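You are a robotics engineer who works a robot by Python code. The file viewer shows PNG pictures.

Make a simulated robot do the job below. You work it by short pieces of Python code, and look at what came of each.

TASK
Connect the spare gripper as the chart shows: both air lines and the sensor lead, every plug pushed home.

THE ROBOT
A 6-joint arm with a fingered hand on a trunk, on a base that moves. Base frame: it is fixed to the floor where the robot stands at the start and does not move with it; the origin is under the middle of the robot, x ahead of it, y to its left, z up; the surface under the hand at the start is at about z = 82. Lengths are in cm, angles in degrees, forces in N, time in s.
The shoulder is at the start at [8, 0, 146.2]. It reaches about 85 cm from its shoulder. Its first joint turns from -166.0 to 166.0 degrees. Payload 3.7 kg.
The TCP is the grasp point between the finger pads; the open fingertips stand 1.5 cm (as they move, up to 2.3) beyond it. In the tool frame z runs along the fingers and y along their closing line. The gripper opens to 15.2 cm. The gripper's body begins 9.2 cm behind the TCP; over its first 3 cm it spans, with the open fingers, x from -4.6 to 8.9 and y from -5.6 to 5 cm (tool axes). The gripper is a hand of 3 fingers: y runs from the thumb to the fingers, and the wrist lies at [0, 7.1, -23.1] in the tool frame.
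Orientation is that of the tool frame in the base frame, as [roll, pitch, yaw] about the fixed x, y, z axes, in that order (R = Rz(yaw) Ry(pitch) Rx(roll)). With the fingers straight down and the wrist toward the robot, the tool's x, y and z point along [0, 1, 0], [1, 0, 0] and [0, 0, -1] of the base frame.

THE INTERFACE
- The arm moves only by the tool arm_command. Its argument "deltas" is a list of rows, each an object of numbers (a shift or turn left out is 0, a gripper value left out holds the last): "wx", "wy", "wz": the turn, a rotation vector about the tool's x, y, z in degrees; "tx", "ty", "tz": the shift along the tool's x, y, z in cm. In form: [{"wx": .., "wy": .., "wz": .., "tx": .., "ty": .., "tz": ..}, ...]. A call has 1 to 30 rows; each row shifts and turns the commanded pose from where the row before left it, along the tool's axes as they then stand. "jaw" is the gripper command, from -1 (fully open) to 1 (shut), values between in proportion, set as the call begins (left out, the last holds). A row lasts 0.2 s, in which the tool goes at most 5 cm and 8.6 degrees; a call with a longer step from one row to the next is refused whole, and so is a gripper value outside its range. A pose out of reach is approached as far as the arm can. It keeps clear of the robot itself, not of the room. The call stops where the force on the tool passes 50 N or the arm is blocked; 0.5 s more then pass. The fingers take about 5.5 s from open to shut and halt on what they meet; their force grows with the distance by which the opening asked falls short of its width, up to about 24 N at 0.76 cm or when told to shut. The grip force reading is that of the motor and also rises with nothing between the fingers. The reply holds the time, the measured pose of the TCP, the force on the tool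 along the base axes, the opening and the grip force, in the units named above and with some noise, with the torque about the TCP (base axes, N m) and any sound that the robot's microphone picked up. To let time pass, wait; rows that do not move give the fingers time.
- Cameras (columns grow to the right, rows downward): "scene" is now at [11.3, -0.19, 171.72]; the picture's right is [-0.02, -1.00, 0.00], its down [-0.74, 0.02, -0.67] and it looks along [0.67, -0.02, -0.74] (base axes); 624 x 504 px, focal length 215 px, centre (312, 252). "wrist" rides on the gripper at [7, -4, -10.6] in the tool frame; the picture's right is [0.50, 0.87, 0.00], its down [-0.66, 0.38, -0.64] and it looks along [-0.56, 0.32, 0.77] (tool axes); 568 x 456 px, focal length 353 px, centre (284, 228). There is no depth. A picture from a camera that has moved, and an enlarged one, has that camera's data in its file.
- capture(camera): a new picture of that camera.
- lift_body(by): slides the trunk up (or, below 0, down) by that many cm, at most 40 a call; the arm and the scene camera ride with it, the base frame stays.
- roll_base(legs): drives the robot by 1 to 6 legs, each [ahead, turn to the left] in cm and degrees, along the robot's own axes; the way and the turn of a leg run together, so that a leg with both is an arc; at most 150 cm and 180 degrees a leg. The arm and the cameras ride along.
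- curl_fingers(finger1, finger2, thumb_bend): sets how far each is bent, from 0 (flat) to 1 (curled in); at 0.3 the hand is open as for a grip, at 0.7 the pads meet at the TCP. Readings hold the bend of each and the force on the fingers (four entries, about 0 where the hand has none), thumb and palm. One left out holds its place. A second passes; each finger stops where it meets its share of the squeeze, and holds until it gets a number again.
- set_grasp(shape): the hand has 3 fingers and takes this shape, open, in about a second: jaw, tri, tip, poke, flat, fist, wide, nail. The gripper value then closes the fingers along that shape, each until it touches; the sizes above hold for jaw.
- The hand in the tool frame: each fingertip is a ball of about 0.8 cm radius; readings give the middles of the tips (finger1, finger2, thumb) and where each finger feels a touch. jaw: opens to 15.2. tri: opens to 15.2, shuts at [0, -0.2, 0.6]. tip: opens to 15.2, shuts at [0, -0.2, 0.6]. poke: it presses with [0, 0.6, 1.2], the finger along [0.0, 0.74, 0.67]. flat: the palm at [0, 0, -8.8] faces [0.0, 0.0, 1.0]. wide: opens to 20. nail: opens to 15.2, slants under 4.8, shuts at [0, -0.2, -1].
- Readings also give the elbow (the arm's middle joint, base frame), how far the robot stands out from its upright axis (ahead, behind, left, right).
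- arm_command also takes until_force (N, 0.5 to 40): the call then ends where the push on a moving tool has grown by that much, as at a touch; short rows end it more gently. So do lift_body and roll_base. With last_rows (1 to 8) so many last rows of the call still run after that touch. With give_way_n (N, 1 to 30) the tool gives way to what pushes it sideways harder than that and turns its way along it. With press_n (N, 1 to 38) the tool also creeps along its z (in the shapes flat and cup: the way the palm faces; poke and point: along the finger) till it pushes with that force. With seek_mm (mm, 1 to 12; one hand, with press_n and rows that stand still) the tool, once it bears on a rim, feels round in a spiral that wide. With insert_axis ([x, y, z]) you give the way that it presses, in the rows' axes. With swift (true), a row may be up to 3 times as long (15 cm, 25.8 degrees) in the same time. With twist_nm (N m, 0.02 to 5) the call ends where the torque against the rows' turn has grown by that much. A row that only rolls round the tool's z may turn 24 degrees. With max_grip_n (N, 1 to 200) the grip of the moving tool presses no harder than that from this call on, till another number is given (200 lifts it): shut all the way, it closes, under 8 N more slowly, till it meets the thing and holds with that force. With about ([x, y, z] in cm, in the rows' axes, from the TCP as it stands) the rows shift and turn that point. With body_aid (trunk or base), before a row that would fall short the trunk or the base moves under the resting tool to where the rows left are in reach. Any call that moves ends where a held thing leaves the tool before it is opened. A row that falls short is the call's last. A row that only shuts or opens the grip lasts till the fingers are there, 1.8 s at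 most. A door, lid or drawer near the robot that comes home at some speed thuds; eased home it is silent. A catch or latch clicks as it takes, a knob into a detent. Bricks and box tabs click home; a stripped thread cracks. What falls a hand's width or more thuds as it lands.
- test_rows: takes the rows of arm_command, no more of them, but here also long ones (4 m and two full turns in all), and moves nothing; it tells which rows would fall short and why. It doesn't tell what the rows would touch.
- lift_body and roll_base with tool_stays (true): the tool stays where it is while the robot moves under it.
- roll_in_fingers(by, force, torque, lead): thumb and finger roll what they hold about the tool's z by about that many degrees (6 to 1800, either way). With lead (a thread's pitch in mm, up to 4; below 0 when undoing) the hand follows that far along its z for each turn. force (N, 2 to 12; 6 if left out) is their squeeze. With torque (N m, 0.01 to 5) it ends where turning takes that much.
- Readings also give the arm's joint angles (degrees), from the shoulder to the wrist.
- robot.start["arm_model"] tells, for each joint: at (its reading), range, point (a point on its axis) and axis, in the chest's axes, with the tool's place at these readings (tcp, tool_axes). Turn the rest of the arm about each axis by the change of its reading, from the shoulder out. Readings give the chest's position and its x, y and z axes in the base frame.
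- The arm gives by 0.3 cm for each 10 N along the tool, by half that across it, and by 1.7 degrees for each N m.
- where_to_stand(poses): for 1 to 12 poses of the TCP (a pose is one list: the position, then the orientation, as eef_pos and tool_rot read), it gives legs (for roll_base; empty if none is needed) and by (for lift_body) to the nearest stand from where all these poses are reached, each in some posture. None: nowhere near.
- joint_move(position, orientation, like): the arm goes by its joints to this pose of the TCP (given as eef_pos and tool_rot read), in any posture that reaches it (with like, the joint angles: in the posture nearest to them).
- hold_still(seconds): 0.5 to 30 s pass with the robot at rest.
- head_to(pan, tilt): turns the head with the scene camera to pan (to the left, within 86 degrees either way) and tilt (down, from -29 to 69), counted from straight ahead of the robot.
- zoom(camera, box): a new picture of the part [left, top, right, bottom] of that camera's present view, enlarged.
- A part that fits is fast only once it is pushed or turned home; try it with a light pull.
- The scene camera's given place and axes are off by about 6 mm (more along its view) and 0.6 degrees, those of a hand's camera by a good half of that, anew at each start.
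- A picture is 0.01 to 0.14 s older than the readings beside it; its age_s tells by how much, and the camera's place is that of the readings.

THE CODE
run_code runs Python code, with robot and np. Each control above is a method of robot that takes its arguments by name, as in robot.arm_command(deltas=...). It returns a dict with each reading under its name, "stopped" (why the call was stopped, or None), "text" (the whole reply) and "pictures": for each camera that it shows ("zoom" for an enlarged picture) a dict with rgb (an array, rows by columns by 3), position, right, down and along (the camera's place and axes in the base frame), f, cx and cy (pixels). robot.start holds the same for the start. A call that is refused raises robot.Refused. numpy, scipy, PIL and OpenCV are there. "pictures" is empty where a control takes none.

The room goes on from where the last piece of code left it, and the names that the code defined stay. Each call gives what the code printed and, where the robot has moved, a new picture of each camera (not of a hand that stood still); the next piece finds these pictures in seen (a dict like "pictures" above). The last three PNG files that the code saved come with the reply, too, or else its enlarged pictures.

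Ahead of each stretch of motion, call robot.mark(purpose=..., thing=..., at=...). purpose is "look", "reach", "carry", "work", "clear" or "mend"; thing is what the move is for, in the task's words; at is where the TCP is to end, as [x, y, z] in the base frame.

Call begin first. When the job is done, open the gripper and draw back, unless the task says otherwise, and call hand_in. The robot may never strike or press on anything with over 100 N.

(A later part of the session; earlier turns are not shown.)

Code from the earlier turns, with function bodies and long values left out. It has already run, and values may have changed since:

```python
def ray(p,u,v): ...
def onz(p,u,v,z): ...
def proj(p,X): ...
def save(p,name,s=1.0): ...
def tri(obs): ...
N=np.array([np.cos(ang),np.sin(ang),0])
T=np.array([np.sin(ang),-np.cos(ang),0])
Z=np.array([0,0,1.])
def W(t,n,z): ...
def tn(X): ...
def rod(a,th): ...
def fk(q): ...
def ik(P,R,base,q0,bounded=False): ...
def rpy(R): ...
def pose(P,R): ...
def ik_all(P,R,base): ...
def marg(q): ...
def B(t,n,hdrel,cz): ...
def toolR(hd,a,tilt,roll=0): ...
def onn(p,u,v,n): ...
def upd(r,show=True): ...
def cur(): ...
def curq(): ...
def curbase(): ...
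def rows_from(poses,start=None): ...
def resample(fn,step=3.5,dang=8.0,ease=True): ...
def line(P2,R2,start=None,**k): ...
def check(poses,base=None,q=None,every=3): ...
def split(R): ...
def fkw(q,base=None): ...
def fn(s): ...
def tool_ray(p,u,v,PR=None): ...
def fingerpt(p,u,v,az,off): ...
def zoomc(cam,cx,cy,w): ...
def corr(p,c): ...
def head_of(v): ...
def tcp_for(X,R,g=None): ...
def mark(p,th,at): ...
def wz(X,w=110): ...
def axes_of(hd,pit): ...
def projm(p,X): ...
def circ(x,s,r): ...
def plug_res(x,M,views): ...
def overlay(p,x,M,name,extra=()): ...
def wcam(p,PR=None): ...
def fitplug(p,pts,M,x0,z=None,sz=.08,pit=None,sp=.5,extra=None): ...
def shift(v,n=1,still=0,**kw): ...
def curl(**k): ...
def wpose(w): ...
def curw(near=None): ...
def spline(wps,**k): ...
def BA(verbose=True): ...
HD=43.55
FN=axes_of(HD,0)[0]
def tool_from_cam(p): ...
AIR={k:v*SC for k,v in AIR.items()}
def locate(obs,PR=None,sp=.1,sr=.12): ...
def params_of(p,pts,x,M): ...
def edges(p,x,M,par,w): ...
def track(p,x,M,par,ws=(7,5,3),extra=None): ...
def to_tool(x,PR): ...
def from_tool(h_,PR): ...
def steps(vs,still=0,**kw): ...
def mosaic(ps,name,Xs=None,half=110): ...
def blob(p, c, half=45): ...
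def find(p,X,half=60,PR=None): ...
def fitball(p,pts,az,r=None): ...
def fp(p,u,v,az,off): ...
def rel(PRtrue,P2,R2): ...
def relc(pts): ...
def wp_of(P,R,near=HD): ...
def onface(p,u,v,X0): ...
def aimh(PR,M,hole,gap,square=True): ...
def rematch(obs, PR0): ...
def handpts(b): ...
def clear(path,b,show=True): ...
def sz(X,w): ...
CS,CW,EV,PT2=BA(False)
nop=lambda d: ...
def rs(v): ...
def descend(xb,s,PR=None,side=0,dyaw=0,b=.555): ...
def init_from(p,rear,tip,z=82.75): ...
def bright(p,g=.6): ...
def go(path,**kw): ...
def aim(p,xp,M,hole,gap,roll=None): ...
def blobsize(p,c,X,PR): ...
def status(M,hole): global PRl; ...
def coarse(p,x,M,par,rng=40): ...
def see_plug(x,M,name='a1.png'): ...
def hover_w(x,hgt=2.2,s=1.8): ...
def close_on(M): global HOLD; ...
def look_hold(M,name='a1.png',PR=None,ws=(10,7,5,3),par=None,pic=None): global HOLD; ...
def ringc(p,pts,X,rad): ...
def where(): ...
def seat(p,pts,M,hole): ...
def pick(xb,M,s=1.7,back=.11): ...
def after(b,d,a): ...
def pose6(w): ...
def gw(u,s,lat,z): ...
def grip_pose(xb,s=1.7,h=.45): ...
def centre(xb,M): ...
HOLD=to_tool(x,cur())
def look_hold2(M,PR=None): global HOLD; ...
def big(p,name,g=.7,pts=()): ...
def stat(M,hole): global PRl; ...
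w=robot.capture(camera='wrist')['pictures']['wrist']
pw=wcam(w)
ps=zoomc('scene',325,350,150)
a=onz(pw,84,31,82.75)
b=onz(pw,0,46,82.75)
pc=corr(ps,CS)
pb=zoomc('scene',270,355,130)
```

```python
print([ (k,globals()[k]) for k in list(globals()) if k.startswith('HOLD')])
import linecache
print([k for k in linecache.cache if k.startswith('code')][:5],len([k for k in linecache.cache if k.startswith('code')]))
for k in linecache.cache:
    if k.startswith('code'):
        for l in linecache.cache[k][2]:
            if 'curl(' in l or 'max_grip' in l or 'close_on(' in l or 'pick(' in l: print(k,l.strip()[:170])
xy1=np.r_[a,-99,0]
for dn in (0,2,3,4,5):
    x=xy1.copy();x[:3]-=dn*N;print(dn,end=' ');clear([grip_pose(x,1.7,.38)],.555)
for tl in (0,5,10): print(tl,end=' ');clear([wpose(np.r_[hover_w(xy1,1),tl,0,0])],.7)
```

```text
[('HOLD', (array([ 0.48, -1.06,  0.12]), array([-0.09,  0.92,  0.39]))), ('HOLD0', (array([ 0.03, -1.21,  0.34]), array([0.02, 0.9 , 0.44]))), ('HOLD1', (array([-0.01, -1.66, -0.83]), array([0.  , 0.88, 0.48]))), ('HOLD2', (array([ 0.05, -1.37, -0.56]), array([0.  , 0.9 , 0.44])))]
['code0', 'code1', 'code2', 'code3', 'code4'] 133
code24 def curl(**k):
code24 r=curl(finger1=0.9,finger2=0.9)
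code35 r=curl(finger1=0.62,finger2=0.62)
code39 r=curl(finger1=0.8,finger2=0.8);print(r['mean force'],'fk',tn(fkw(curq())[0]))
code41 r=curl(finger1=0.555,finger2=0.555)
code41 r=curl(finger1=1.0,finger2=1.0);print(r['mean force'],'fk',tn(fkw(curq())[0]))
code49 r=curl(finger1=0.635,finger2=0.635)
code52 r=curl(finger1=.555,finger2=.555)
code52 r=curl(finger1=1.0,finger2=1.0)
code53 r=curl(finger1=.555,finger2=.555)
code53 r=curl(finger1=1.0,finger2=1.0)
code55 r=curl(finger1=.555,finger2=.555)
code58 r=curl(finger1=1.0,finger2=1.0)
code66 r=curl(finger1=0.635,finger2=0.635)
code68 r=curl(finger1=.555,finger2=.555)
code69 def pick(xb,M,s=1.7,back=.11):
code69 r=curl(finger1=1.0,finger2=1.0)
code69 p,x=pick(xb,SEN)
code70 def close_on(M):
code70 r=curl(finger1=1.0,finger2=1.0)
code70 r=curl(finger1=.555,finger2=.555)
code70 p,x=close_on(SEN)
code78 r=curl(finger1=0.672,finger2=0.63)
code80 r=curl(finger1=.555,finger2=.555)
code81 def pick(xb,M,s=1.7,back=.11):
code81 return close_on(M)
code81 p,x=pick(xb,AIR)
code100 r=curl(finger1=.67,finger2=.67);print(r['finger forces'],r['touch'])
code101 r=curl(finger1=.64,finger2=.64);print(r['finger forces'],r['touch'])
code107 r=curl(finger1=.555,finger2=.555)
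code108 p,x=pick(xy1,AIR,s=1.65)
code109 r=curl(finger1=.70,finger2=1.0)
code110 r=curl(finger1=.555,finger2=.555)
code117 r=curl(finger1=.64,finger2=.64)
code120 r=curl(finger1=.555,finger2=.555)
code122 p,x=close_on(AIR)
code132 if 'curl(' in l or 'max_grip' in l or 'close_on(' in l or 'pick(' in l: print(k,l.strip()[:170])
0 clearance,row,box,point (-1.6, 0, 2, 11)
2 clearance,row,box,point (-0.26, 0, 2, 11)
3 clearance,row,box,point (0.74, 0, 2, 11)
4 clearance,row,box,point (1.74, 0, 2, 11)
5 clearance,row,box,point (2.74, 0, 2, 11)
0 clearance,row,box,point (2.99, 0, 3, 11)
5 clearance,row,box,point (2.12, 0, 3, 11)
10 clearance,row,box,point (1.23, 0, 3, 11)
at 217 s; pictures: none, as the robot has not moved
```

```python
c=curw(HD);h=hover_w(xy1,3.6,2.0)
wps=[(c[0],c[1]-2.2,c[2]+1.2,c[3]-3,24),(56.7,55.5,89.5,-20,17),(h[0],h[1],88.3,-85,7),tuple(h)+(4,)]
path=spline(wps,step=2.3,dang=8);print(len(path));check(path,every=3);assert clear(path[1:],.68)>1.5
mark('mend','yellow air line plug',path[-1][0]-2.5*Z)
r=curl(finger1=.68,finger2=.68)
r=go(path+[path[-1]])
xy1=see_plug(xy1,AIR)
```

```text
21
0 [56.86 60.54 87.62] [  -2.    9.   85.   -5. -109.  -18.] 0.0
3 [56.61 57.21 88.88] [  -3.    4.   94.    2. -116.    5.] 0.0
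6 [56.34 56.09 89.18] [  -4.    4.   95.   11. -117.   32.] 0.0
9 [56.15 55.25 89.31] [  -3.    4.   95.   19. -113.   56.] 0.0
12 [56.1  54.33 89.21] [  -1.    4.   96.   26. -107.   77.] 0.0
15 [56.18 53.6  88.81] [  3.   2.  97.  30. -97.  95.] 0.0
18 [56.32 53.48 88.06] [  6.  -1.  98.  31. -85. 111.] 0.0
20 [56.41 53.57 86.68] [  7.  -3.  97.  32. -76. 117.] 0.0
min margin -2.0171123325582556
clearance,row,box,point (2.01, 16, 4, 11)
t 218.1 stop None tn [56.85 61.48 87.04] rot [155.8, -0.3, 137.9] F [0.13 0.43 0.1 ] q [-2.5, 10.6, 0.0, 81.9, -4.4, -107.7, -18.1]
   bend [0.68, 0.68, 1.0] ff [0.1, 0.0, 0.0, 0.0, 0.0, 0.0] tips [[1.03, 0.59, 0.64], [-0.95, 0.62, 0.56], [0.1, 2.9, -4.21]] w 3.89
    None 0.1
NOT RUN would fall short: row 4, 6 (row 4: joint 5 at its end (1 is at the shoulder); short by 0.4 cm and 4.0 degrees; another posture of the arm reaches the last pose; with body_aid the robot looks for a place from which the rows are in reach)
fingertips at the last pose, as now bent (base frame): [[78.6, -4.8, 86.2], [76.6, -4.5, 86.2], [77.3, -6.6, 91.1]]
Traceback (most recent call last):
  File "code134", line 6, in <module>
    r=go(path+[path[-1]])
  File "code60", line 4, in go
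    if r is None: raise RuntimeError('not run')
                  ^^^^^^^^^^^^^^^^^^^^^^^^^^^^^
RuntimeError: not run
at 218 s; pictures: scene, wrist
```

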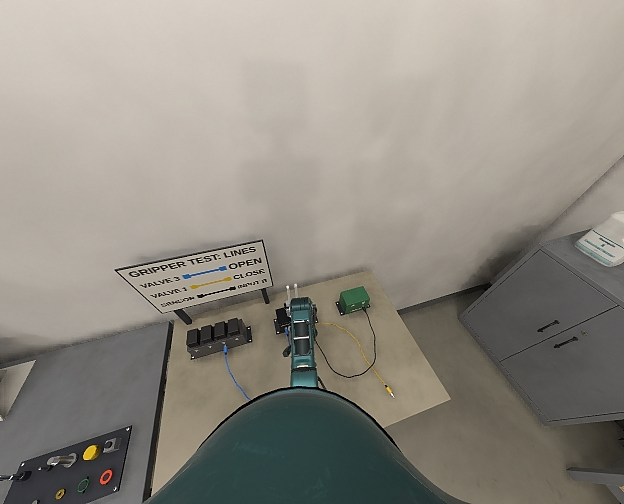

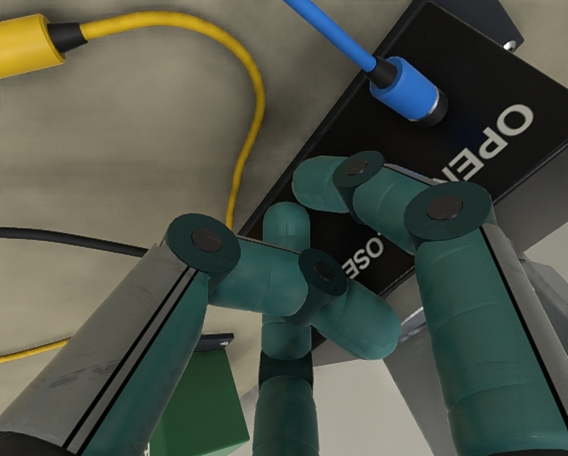

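```python
c=curw(HD)
wps=[(c[0],c[1]-2.2,c[2]+.6,c[3]-3,26),(56.7,54.5,88.3,-20,25),(h[0],h[1]-.3,88,-80,9),tuple(h)+(4,)]
path=spline(wps,step=2.3,dang=8);print(len(path));check(path,every=3);assert clear(path[1:],.68)>1.5
r=go(path+[path[-1]])
xy1=see_plug(xy1,AIR)
```

```text
21
0 [56.84 60.41 87.36] [  -2.    8.   86.   -4. -108.  -17.] 0.0
3 [56.59 56.63 87.88] [  -4.    1.   96.    2. -111.    6.] 0.0
6 [56.34 55.16 87.99] [  -6.   -1.   98.    8. -109.   33.] 0.0
9 [56.17 54.22 88.03] [  -8.   -1.   98.   13. -105.   59.] 0.0
12 [56.13 53.5  88.03] [  -5.    1.   96.   19. -101.   80.] 0.0
15 [56.19 53.1  87.98] [  1.   1.  96.  27. -95.  96.] 0.0
18 [56.32 53.24 87.58] [  5.  -2.  98.  31. -84. 111.] 0.0
20 [56.41 53.57 86.68] [  7.  -3.  97.  32. -76. 117.] 0.0
min margin 4.414376980328441
clearance,row,box,point (2.23, 16, 4, 11)
t 223.0 stop None tn [56.38 53.57 86.71] rot [176.0, 0.1, -9.0] F [ 1.   -0.54  0.2 ] q [6.6, -3.1, 0.0, 96.9, 31.5, -75.8, 117.6]
   bend [0.68, 0.68, 1.0] ff [0.1, 0.0, 0.0, 0.0, 0.0, 0.0] tips [[1.03, 0.59, 0.64], [-0.95, 0.62, 0.56], [0.1, 2.9, -4.21]] w 3.92
    ['stops so far: 1']
plug rear [55.63 54.74 82.9 ] hd,pitch [-96.65  -1.49] n 23 cost 3.3 tip [58.49 51.3  82.78]
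at 223 s; pictures: scene, wrist, a1.png
```

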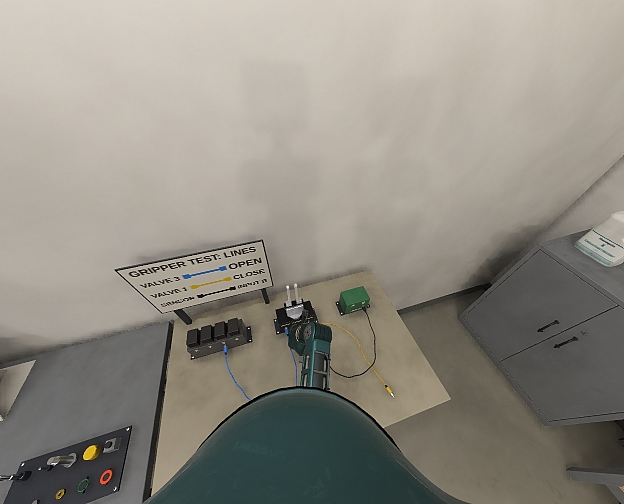

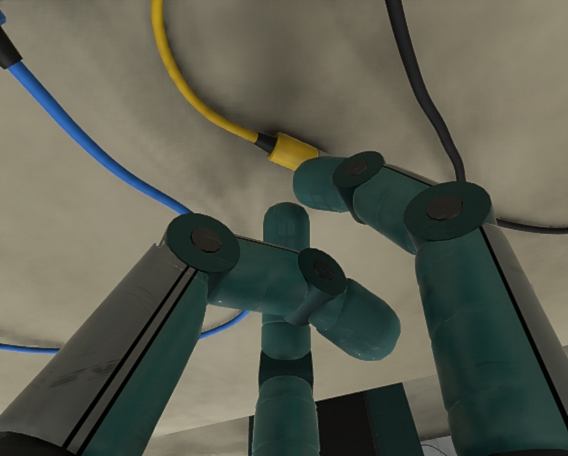

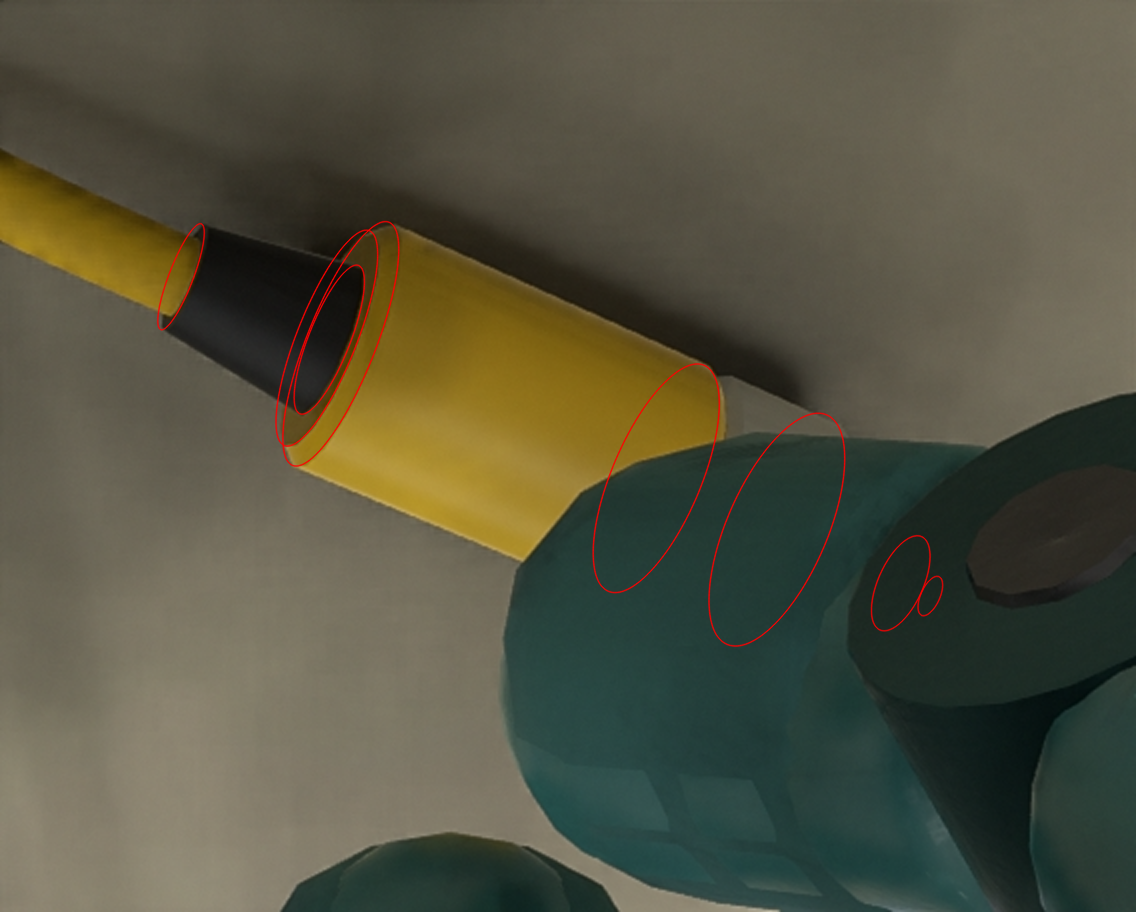

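```python
g=tn(xy1[:3]+2.0*axes_of(xy1[3],0)[0]-.07*axes_of(xy1[3],0)[1])
path=[wpose(np.r_[g[0],g[1],z,-97.5,4,0,0]) for z in (86.25,85.8,85.35,85.05,84.9,84.78,84.66,84.54,84.42,84.3,84.18,84.06)]
r=go(path,until_force=1.8);print(r['text'].split('\n')[-1])
```

```text
t 226.2 stop stopped in row 12: the force on the tool changed by as much as was asked; the commanded pose now lies on the row's line, as far along as the tool got tn [56.39 53.67 84.16] rot [176.0, 0.0, -7.8] F [-0.54 -1.15  2.2 ] q [6.7, -2.3, 0.0, 90.4, 32.7, -71.8, 113.2]
   bend [0.68, 0.68, 1.0] ff [0.7, 1.8, 0.1, 0.1, 0.0, 0.1] tips [[1.15, 0.5, 0.7], [-1.09, 0.51, 0.74], [0.04, 2.87, -4.12]] w 3.9
    ['touch: [[0.49, 0.53, 1.16], [-0.46, 0.64, 1.03], -]', 'stops so far: 1', "stopped in row 12: the force on the tool changed by as much as was asked; the commanded pose now lies on the row's line, as far along as the tool got"]
stopped in row 12: the force on the tool changed by as much as was asked; the commanded pose now lies on the row's line, as far along as the tool got
at 226 s; pictures: scene, wrist
```

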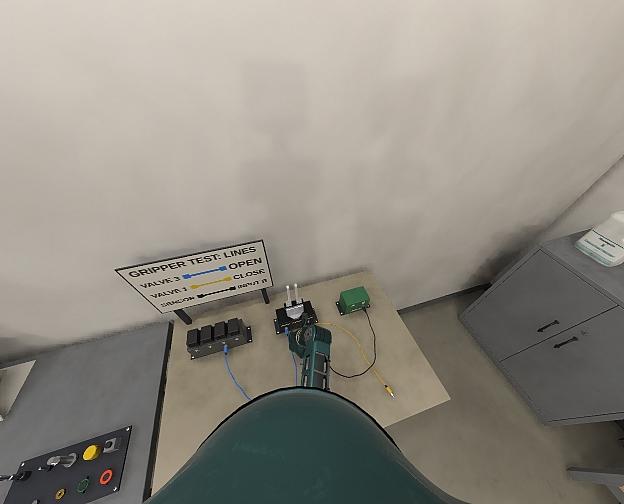

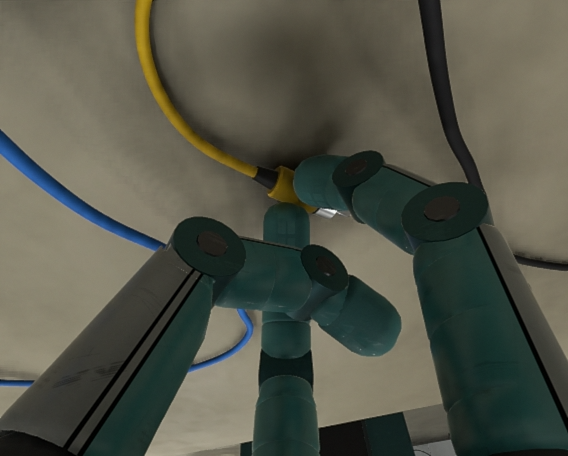

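```python
v=-4.5*N+.5*T;mark('mend','yellow air line plug',cur()[0]+v)
r=steps([v*k for k in (.05,.1,.11,.11,.11,.11,.11,.11,.1,.06,.03)],still=1,until_force=7)
```

```text
t 228.1 stop stopped in row 8: the held thing left the tool; the commanded pose is now the measured one tn [56.9  50.37 84.15] rot [176.1, 0.0, -7.6] F [-0.07  0.07  0.  ] q [10.6, -7.2, 0.0, 95.4, 33.6, -73.9, 109.8]
   bend [0.68, 0.68, 1.0] ff [0.2, 0.1, 0.0, 0.0, 0.0, 0.1] tips [[1.1, 0.76, 0.55], [-1.11, 0.61, 0.65], [0.04, 2.87, -4.12]] w 3.9
    ['stops so far: 1', 'stopped in row 8: the held thing left the tool; the commanded pose is now the measured one']
at 228 s; pictures: scene, wrist
```

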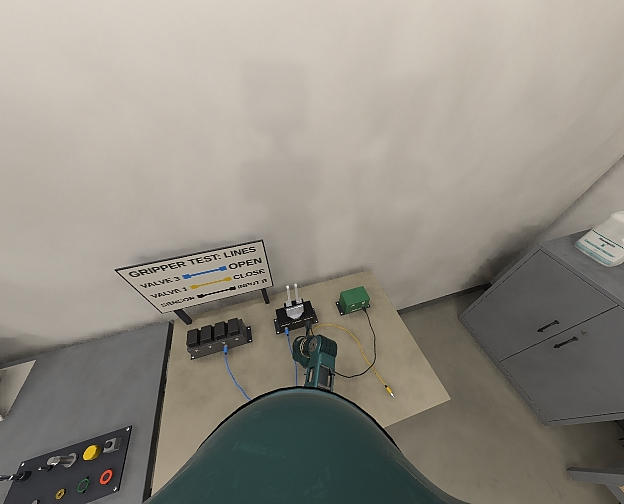

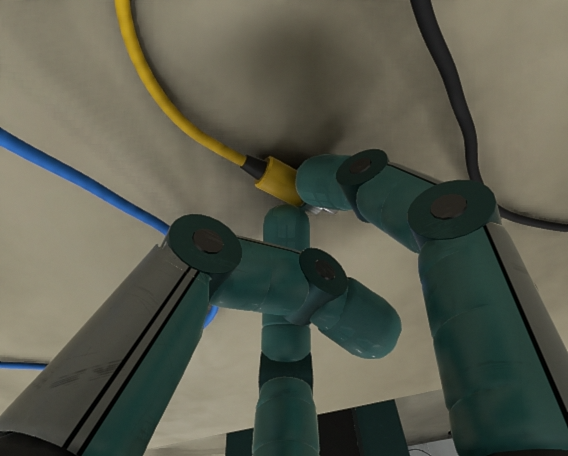

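```python
pw=wcam(seen['wrist']);a=onz(pw,245,161,82.75);xy1=see_plug(np.r_[a,-103,0],AIR)
clear([grip_pose(xy1,1.7,.38)],.555)
P,R=grip_pose(xy1,1.7,.38);print('cam',tn(P+R@[7.4,-4.3,-11]))
ps=zoomc('scene',315,338,70);overlay(corr(ps,CS),None,None,'c.png',[cur()[0]+cur()[1]@[7.4,-4.3,-11]])
print('black',[tn(onz(pw,u,v,82.4)).round(1)[:2].tolist() for u,v in [(420,0),(450,70),(470,140),(475,185),(510,218),(565,226)]])
print('blue',[tn(onz(pw,u,v,82.4)).round(1)[:2].tolist() for u,v in [(0,135),(80,182),(160,228),(213,315)]])
```

```text
plug rear [55.87 52.09 82.89] hd,pitch [-101.96   -1.31] n 24 cost 2.2 tip [58.41 48.41 82.78]
clearance,row,box,point (0.37, 0, 2, 11)
cam [57.6  62.63 90.82]
black [[62.7, 54.7], [63.5, 52.3], [64.0, 49.3], [64.2, 47.0], [65.7, 44.3], [68.3, 42.7]]
blue [[48.4, 56.0], [49.5, 53.4], [50.9, 50.2], [49.8, 43.4]]
at 228 s; pictures: a1.png, c.png
```

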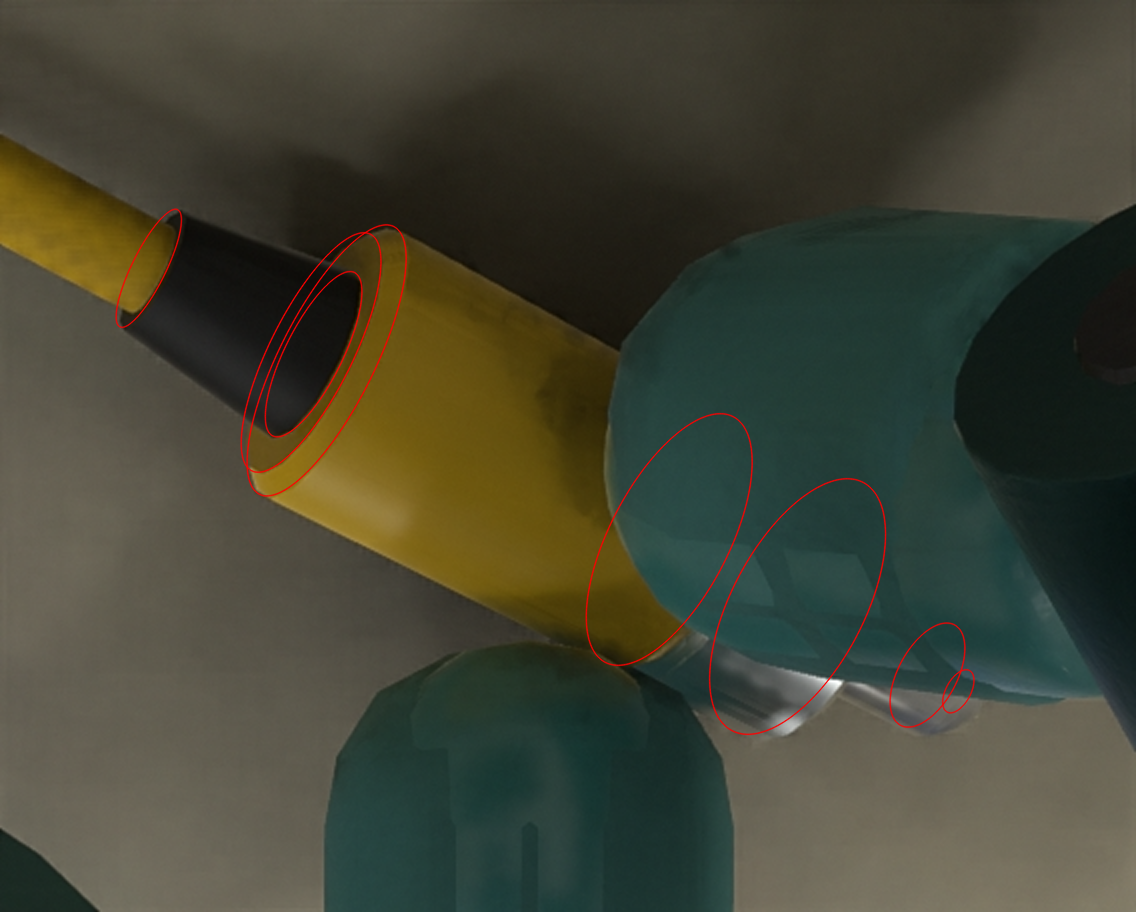

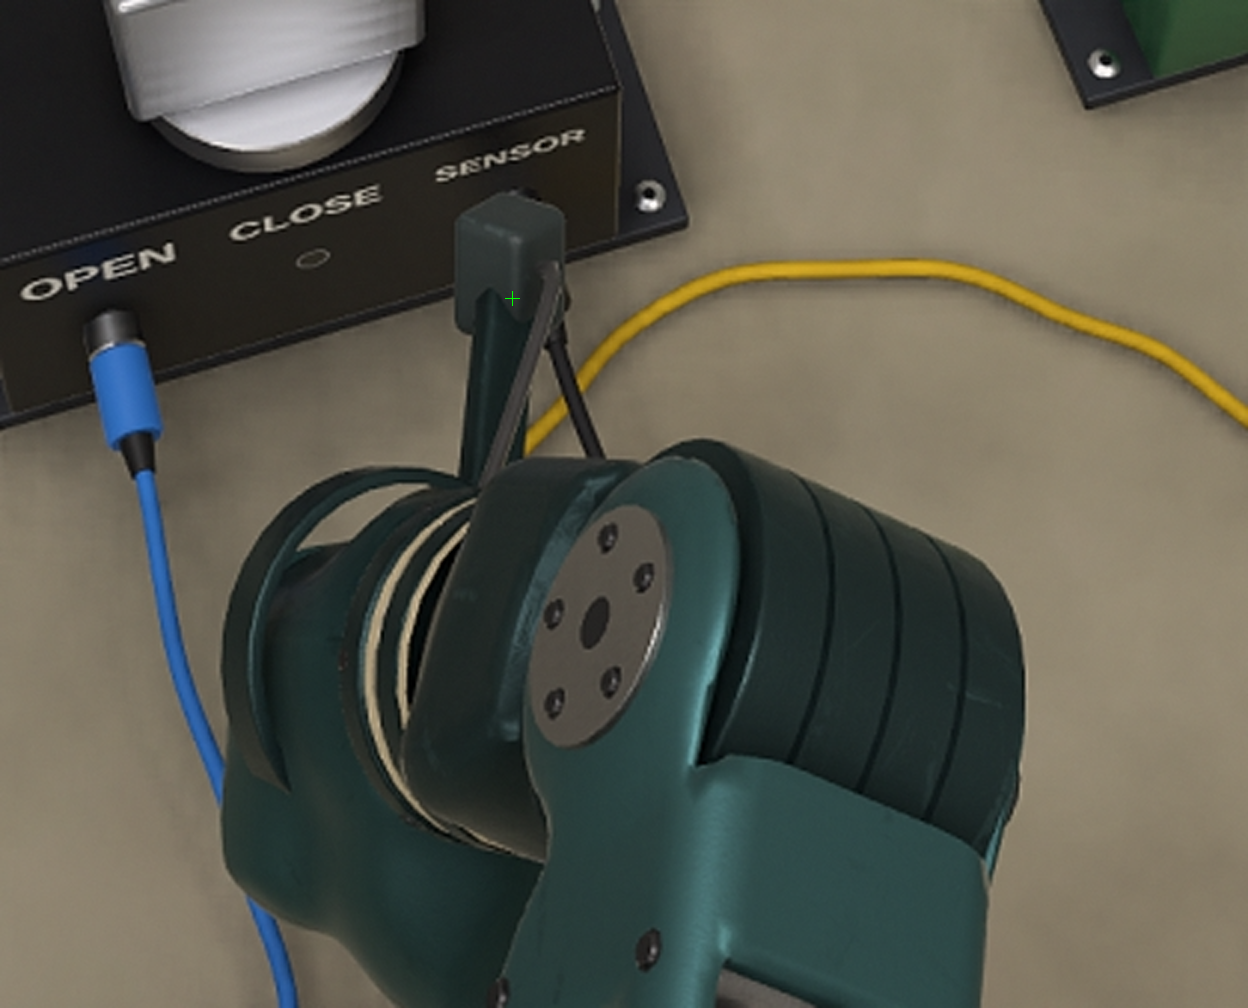

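```python
_hp=handpts
def handpts(b): return np.vstack([_hp(b),[[8.6,-4.9,-12.8,1.7]]])
v=-3.8*N+.9*T;mark('mend','yellow air line plug',cur()[0]+v)
r=steps([-.1*Z]+[v*k for k in (.07,.12,.13,.13,.13,.13,.13,.1,.06)],still=1,press_n=3)
a=a+v;xy1=see_plug(np.r_[a,-105,0],AIR);clear([grip_pose(xy1,1.7,.38)],.555)
```

```text
t 230.6 stop None tn [57.87 46.57 84.01] rot [176.1, -0.1, -7.6] F [-0.58  0.41  2.  ] q [17.0, -12.0, 0.0, 99.8, 34.9, -77.1, 104.0]
   bend [0.68, 0.68, 1.0] ff [2.2, 1.9, 0.1, 0.0, 0.0, 0.0] tips [[1.21, 0.64, 0.69], [-0.93, 0.56, 0.69], [-0.11, 3.07, -4.02]] w 3.88
    ['touch: [[0.61, 0.57, 1.19], [-0.46, 0.63, 1.26], -]', 'stops so far: 1'] 
plug rear [56.87 48.43 82.8 ] hd,pitch [-103.43   -2.08] n 23 cost 1.6 tip [59.31 44.68 82.64]
clearance,row,box,point (2.39, 0, 2, 39)
at 231 s; pictures: scene, wrist, a1.png
```

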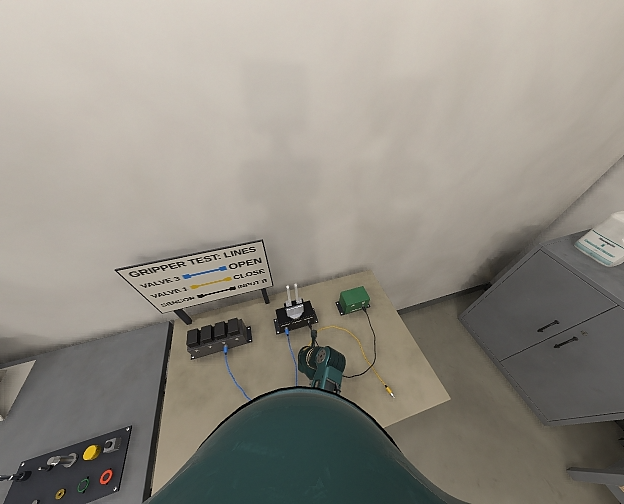

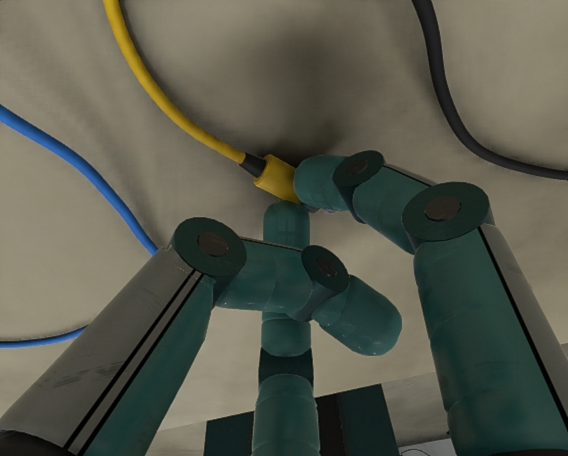

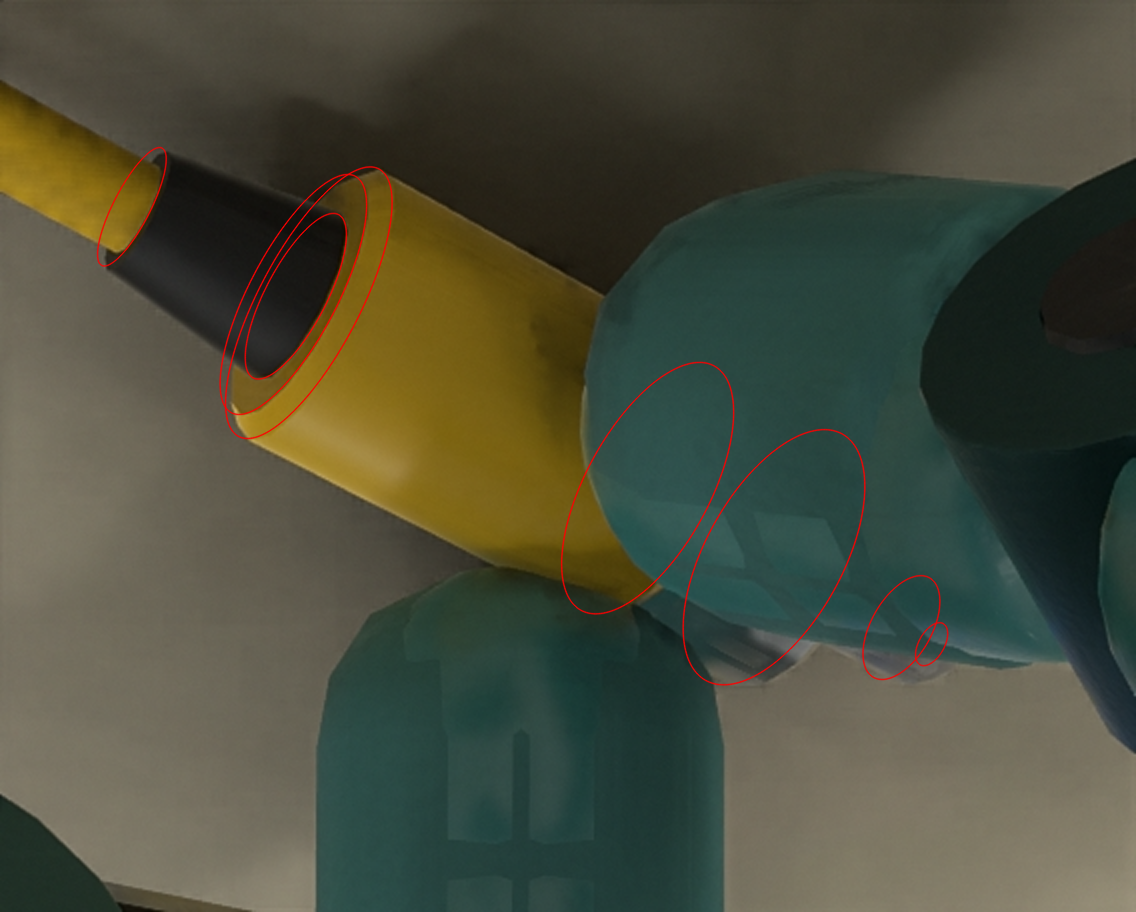

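```python
mark('reach','yellow air line plug',grip_pose(xy1,1.7,.38)[0])
r=steps([.12*Z,.15*Z,.25*Z,.3*Z])
r=curl(finger1=.555,finger2=.555)
xy1=see_plug(xy1,AIR)
path=spline([hover_w(xy1,1.2,1.7)],step=1,dang=6);assert clear(path,.555)>1.2;check(path,every=0)
r=go(path+[path[-1]]);xy1=see_plug(xy1,AIR)
```

```text
t 231.7 stop stopped in row 4: the held thing left the tool; the commanded pose is now the measured one tn [57.82 46.58 84.81] rot [176.1, 0.0, -7.7] F [-0.47 -0.79  0.3 ] q [16.9, -12.2, 0.0, 101.4, 34.6, -78.3, 105.1]
   bend [0.68, 0.67, 1.0] ff [0.0, 0.0, 0.1, 0.0, 0.0, 0.1] tips [[1.03, 0.57, 0.57], [-1.12, 0.73, 0.56], [0.05, 2.91, -4.28]] w 3.96
    ['stops so far: 1', 'stopped in row 4: the held thing left the tool; the commanded pose is now the measured one'] 
t 233.0 stop None tn [57.81 46.58 84.8 ] rot [176.1, 0.1, -7.7] F [-0.78 -0.09  1.4 ] q [16.9, -12.2, 0.0, 101.4, 34.6, -78.4, 105.1]
   bend [0.55, 0.55, 1.0] ff [0.1, 0.0, 0.1, 0.1, 0.0, 0.1] tips [[3.26, 1.84, 0.62], [-3.25, 1.83, 0.64], [-0.01, 2.95, -4.21]] w 4.38
    None 0.0
plug rear [56.82 48.44 83.  ] hd,pitch [-98.7  -0.3] n 29 cost 6.0 tip [59.56 44.9  82.97]
clearance,row,box,point (2.61, 4, 3, 39)
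min margin 35.0517799351409
t 234.5 stop None tn [57.53 47.59 83.92] rot [152.9, -0.2, -8.7] F [-0.01  0.57 -0.9 ] q [-3.8, -2.5, 0.0, 90.9, 9.8, -79.8, 129.7]
   bend [0.55, 0.55, 1.0] ff [0.0, 0.0, 0.0, 0.0, 0.0, 0.0] tips [[3.26, 1.84, 0.62], [-3.25, 1.83, 0.64], [-0.01, 2.99, -3.95]] w 4.18
    ['stops so far: 1']
plug rear [56.73 48.43 82.75] hd,pitch [-98.34   0.47] n 29 cost 5.3 tip [59.5  44.91 82.79]
at 235 s; pictures: scene, wrist, a1.png
```

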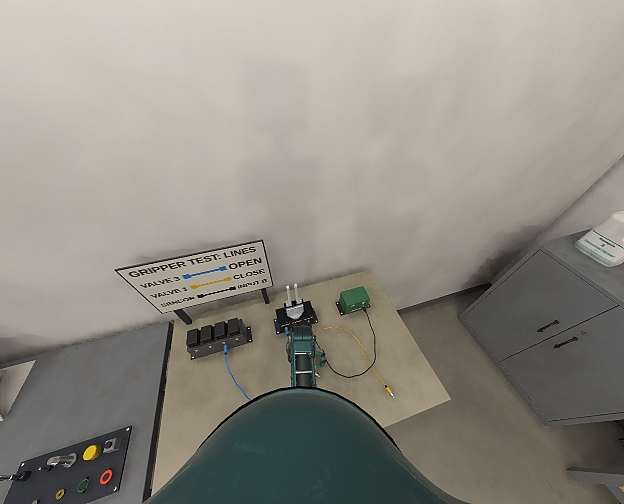

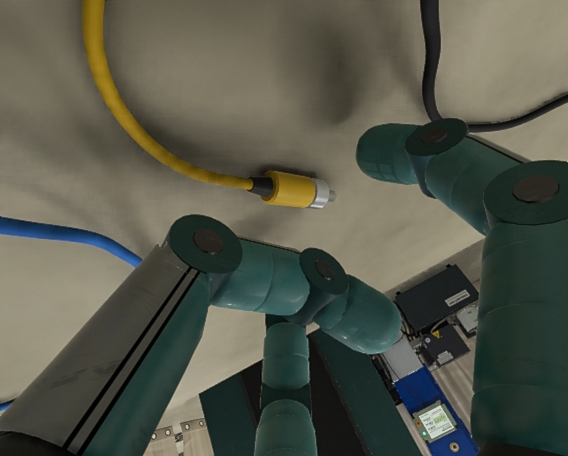

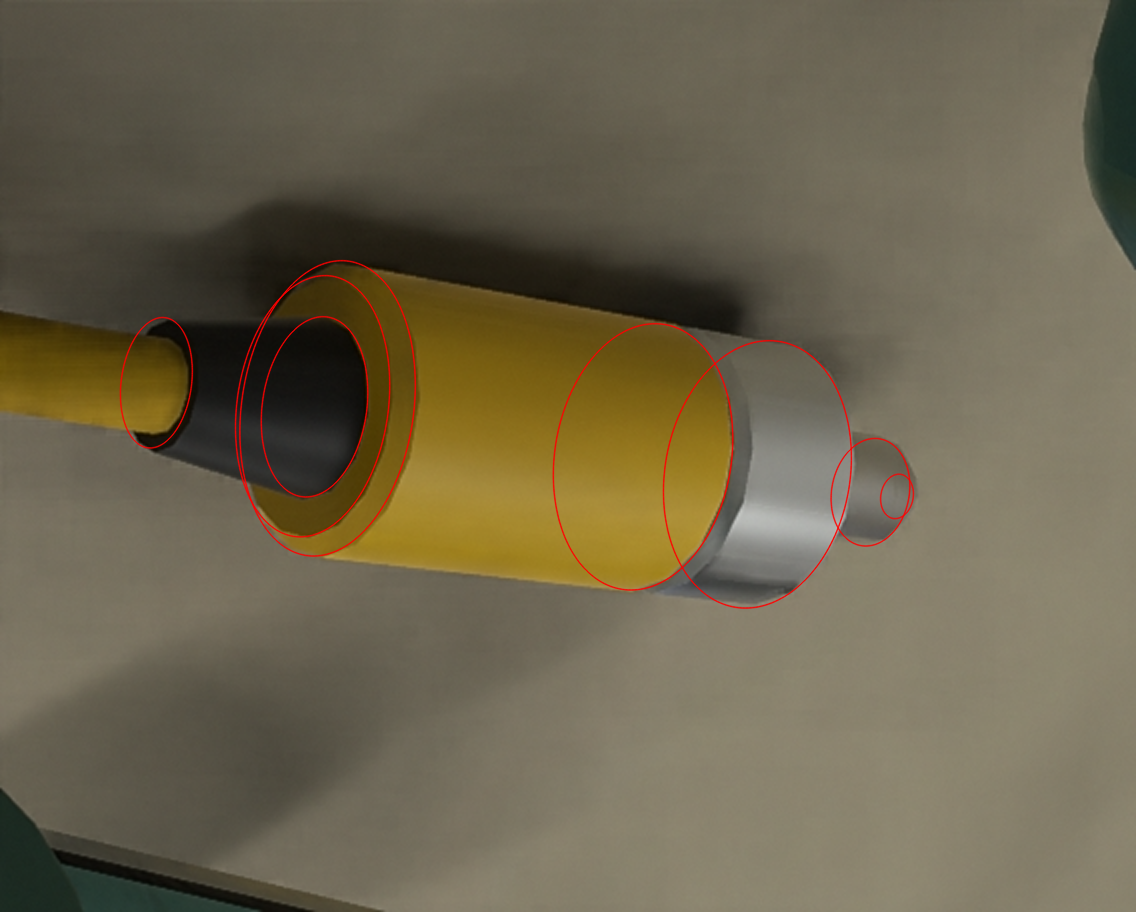

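```python
path=descend(xy1,1.8)[:-1]
r=go(path,until_force=2.5);xy1,off=centre(xy1,AIR);P,R=cur()
print([tn(P+R@np.array(t)) for t in r.get('touch',[]) if t is not None],curw(-98))
```

```text
clearance,row,box,point (2.18, 9, 2, 39)
t 236.8 stop stopped in row 9: the force on the tool changed by as much as was asked; the commanded pose now lies on the row's line, as far along as the tool got tn [57.44 47.43 82.86] rot [153.0, -0.2, -8.2] F [ 0.64 -0.05  1.1 ] q [-3.9, -2.7, 0.0, 88.4, 10.0, -77.4, 128.7]
   bend [0.55, 0.55, 1.0] ff [0.0, 0.5, 0.0, 0.1, 0.0, 0.0] tips [[3.26, 1.84, 0.62], [-3.26, 1.95, 0.59], [-0.01, 2.99, -3.95]] w 4.21
    ['touch: [-, [-3.36, 1.41, 1.59], -]', 'stops so far: 1', "stopped in row 9: the force on the tool changed by as much as was asked; the commanded pose now lies on the row's line, as far along as the tool got"]
plug rear [56.73 48.39 82.77] hd,pitch [-98.03   0.66] n 30 cost 4.3 tip [59.52 44.88 82.82]
off-centre 0.05 height 0.38 s 1.78
[array([56.03, 43.79, 82.07])] [ 57.8   46.97  83.16 -98.2   27.     0.2    0.  ]
at 237 s; pictures: scene, wrist, a1.png
```

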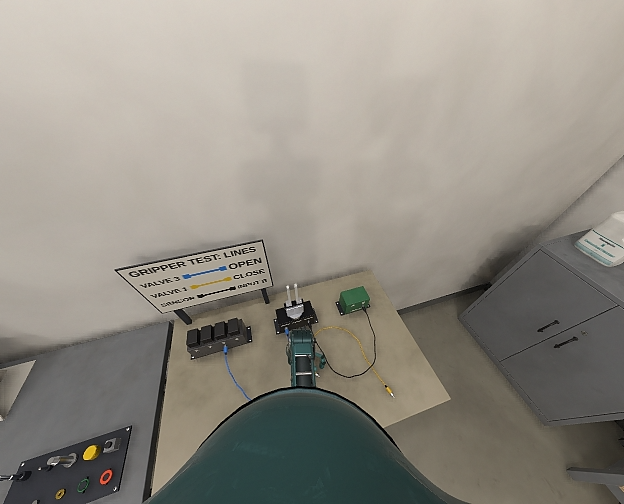

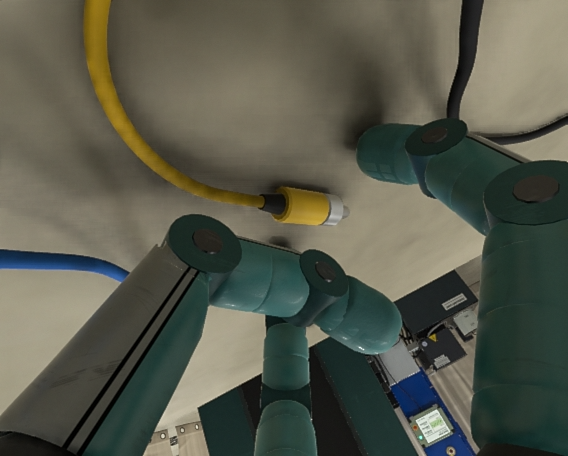

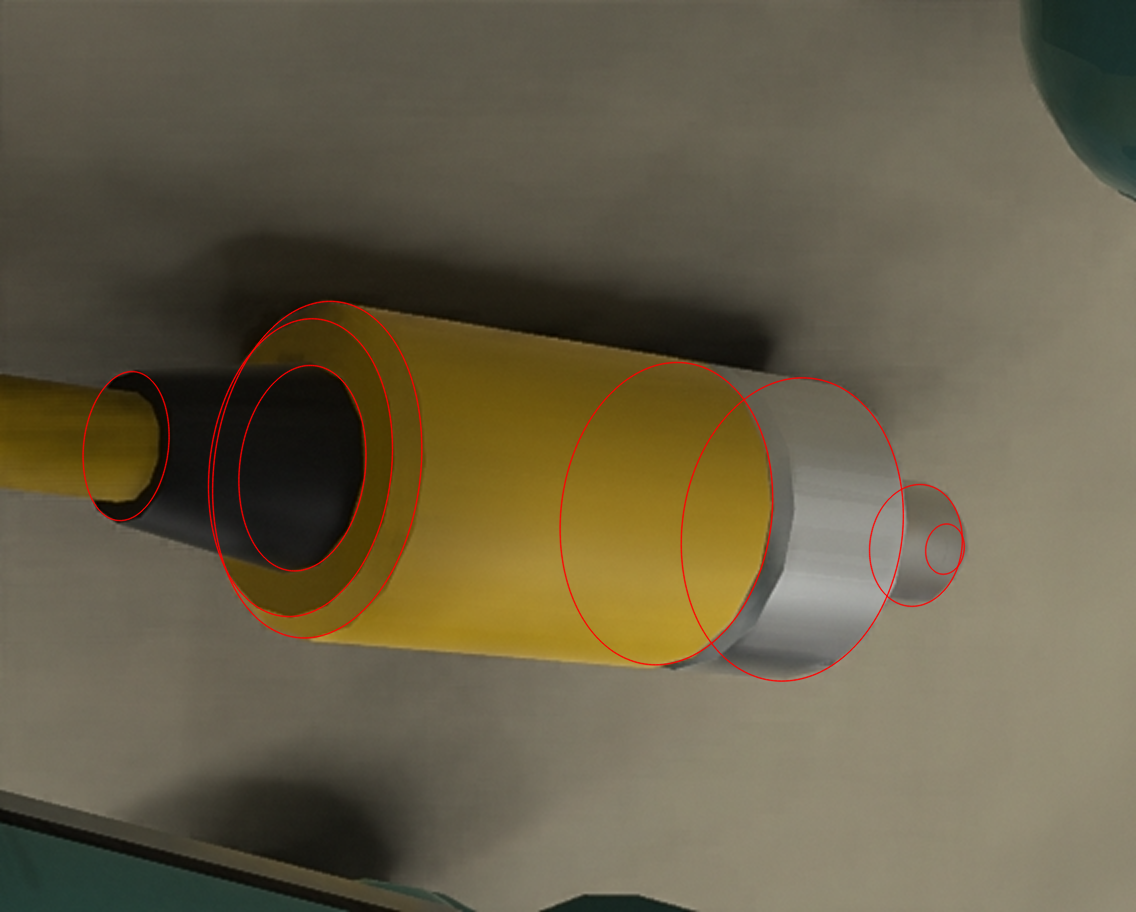

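```python
P,R=cur();r=steps([.06*Z+.04*R[:,0]]);r=curl(finger1=.57,finger2=.57)
def close_on(M):
    global HOLD
    r=curl(finger1=1.0,finger2=1.0);xm=np.mean([t[0] for t in r['fingertips'][:2]])
    HOLD=(np.array([1.3*xm,-1.12,-.33]),np.array([-.12*xm,.9,.437]))
    p,x=look_hold2(M);relc(r.get('touch',[]));relc(r['fingertips'][:2]);return p,x
p,x=close_on(AIR)
```

```text
t 237.2 stop None tn [57.43 47.37 82.73] rot [153.0, -0.2, -8.2] F [-0.21 -0.22  1.2 ] q [-3.8, -2.6, 0.0, 88.3, 10.0, -77.4, 128.7]
   bend [0.55, 0.55, 1.0] ff [0.0, 0.9, 0.0, 0.1, 0.1, 0.0] tips [[3.26, 1.84, 0.62], [-3.22, 1.86, 0.64], [-0.01, 2.99, -3.95]] w 4.21
    ['touch: [-, [-3.37, 1.35, 1.57], -]', 'stops so far: 1'] 
t 238.5 stop None tn [57.44 47.41 82.74] rot [153.0, -0.2, -8.2] F [ 0.36 -0.06  1.3 ] q [-3.9, -2.5, 0.0, 88.3, 10.0, -77.4, 128.7]
   bend [0.56, 0.57, 1.0] ff [0.8, 0.0, 0.1, 0.0, 0.1, 0.1] tips [[3.04, 1.67, 0.58], [-2.91, 1.73, 0.4], [-0.01, 2.99, -3.95]] w 4.12
    [[3.14, 1.27, 1.59], None, None] 0.8
t 239.8 stop None tn [57.45 47.42 83.12] rot [152.7, -0.1, -8.2] F [-0.85 -2.78 13.1 ] q [-4.0, -2.5, 0.0, 88.7, 9.8, -77.9, 129.0]
   bend [0.64, 0.58, 1.0] ff [0.1, 11.4, 0.0, 0.1, 0.0, 0.0] tips [[1.84, 0.98, 0.34], [-2.58, 1.48, 0.73], [-0.01, 2.99, -3.95]] w 3.69
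    [None, [-2.79, 0.98, 1.65], None] 6.1
plug rear [56.66 48.29 82.84] hd,pitch [-98.26   0.6 ] n 37 cost 6.4 tip [59.43 44.78 82.89]
hold [-0.08 -1.17 -0.29] [-0.001, 0.893, 0.449]
  s,lat,up [ 2.8  -2.71 -0.77]
  s,lat,up [2.21 1.92 0.4 ]
  s,lat,up [ 2.83 -2.5   0.28]
at 240 s; pictures: scene, wrist, a1.png
```

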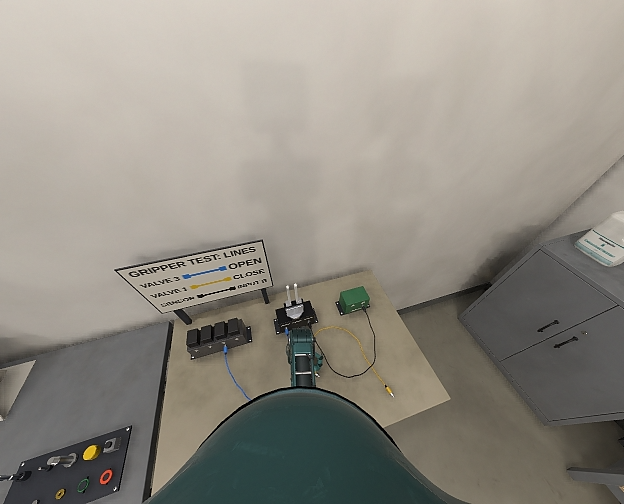

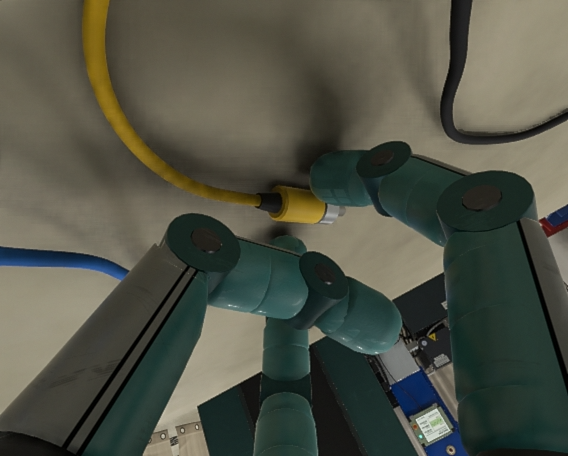

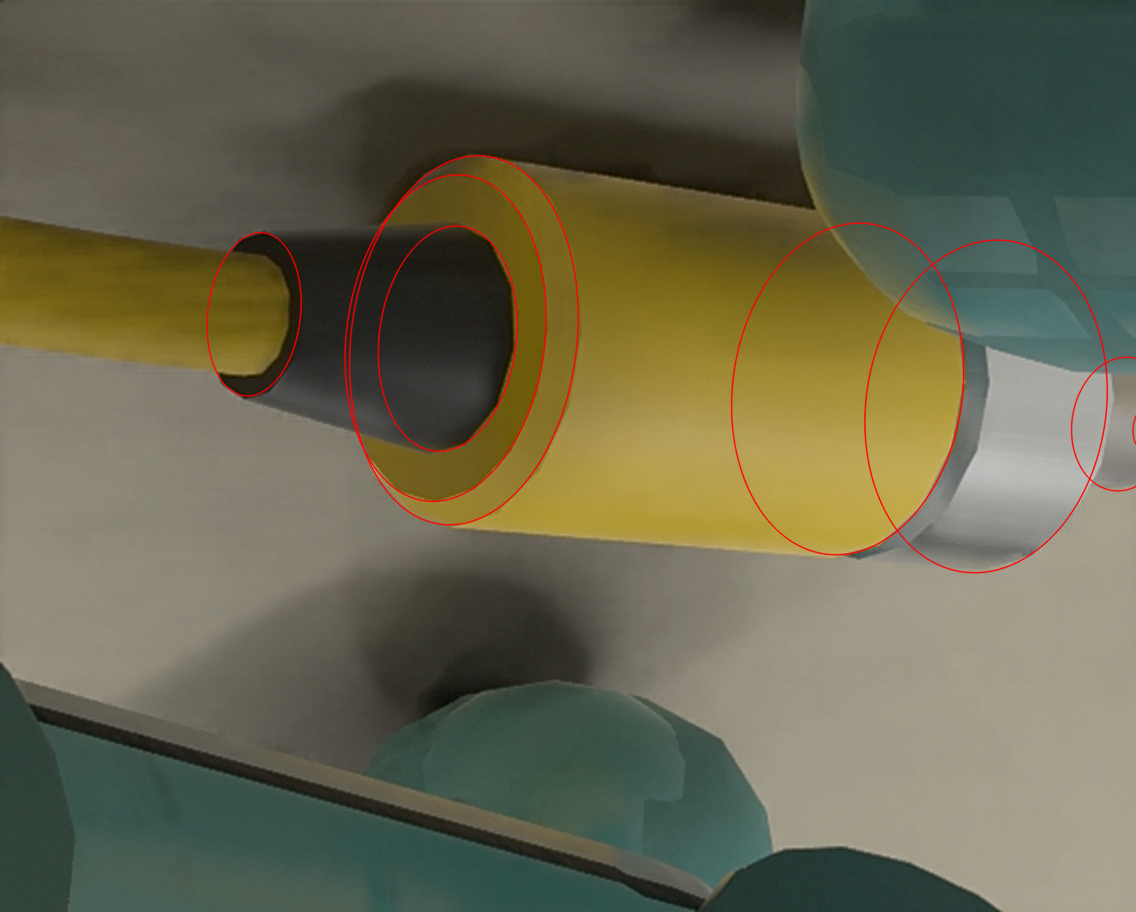

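```python
mark('mend','yellow air line plug',cur()[0])
r=steps([.13*Z]*3,still=2)
```

```text
t 241.3 stop None tn [57.39 47.53 83.15] rot [152.9, -0.2, -8.3] F [-0.72  0.41  0.4 ] q [-3.9, -2.7, 0.0, 89.5, 10.0, -78.3, 128.9]
   bend [0.71, 0.87, 1.0] ff [0.0, 0.1, 0.0, 0.0, 0.0, 0.0] tips [[0.75, 0.35, 0.29], [1.32, -0.67, -2.3], [0.02, 2.91, -4.4]] w 3.82
    ['mean force: [0.0, 0.06, 0.34]', 'stops so far: 1'] [-0.04  0.04  0.34]
at 241 s; pictures: scene, wrist
```

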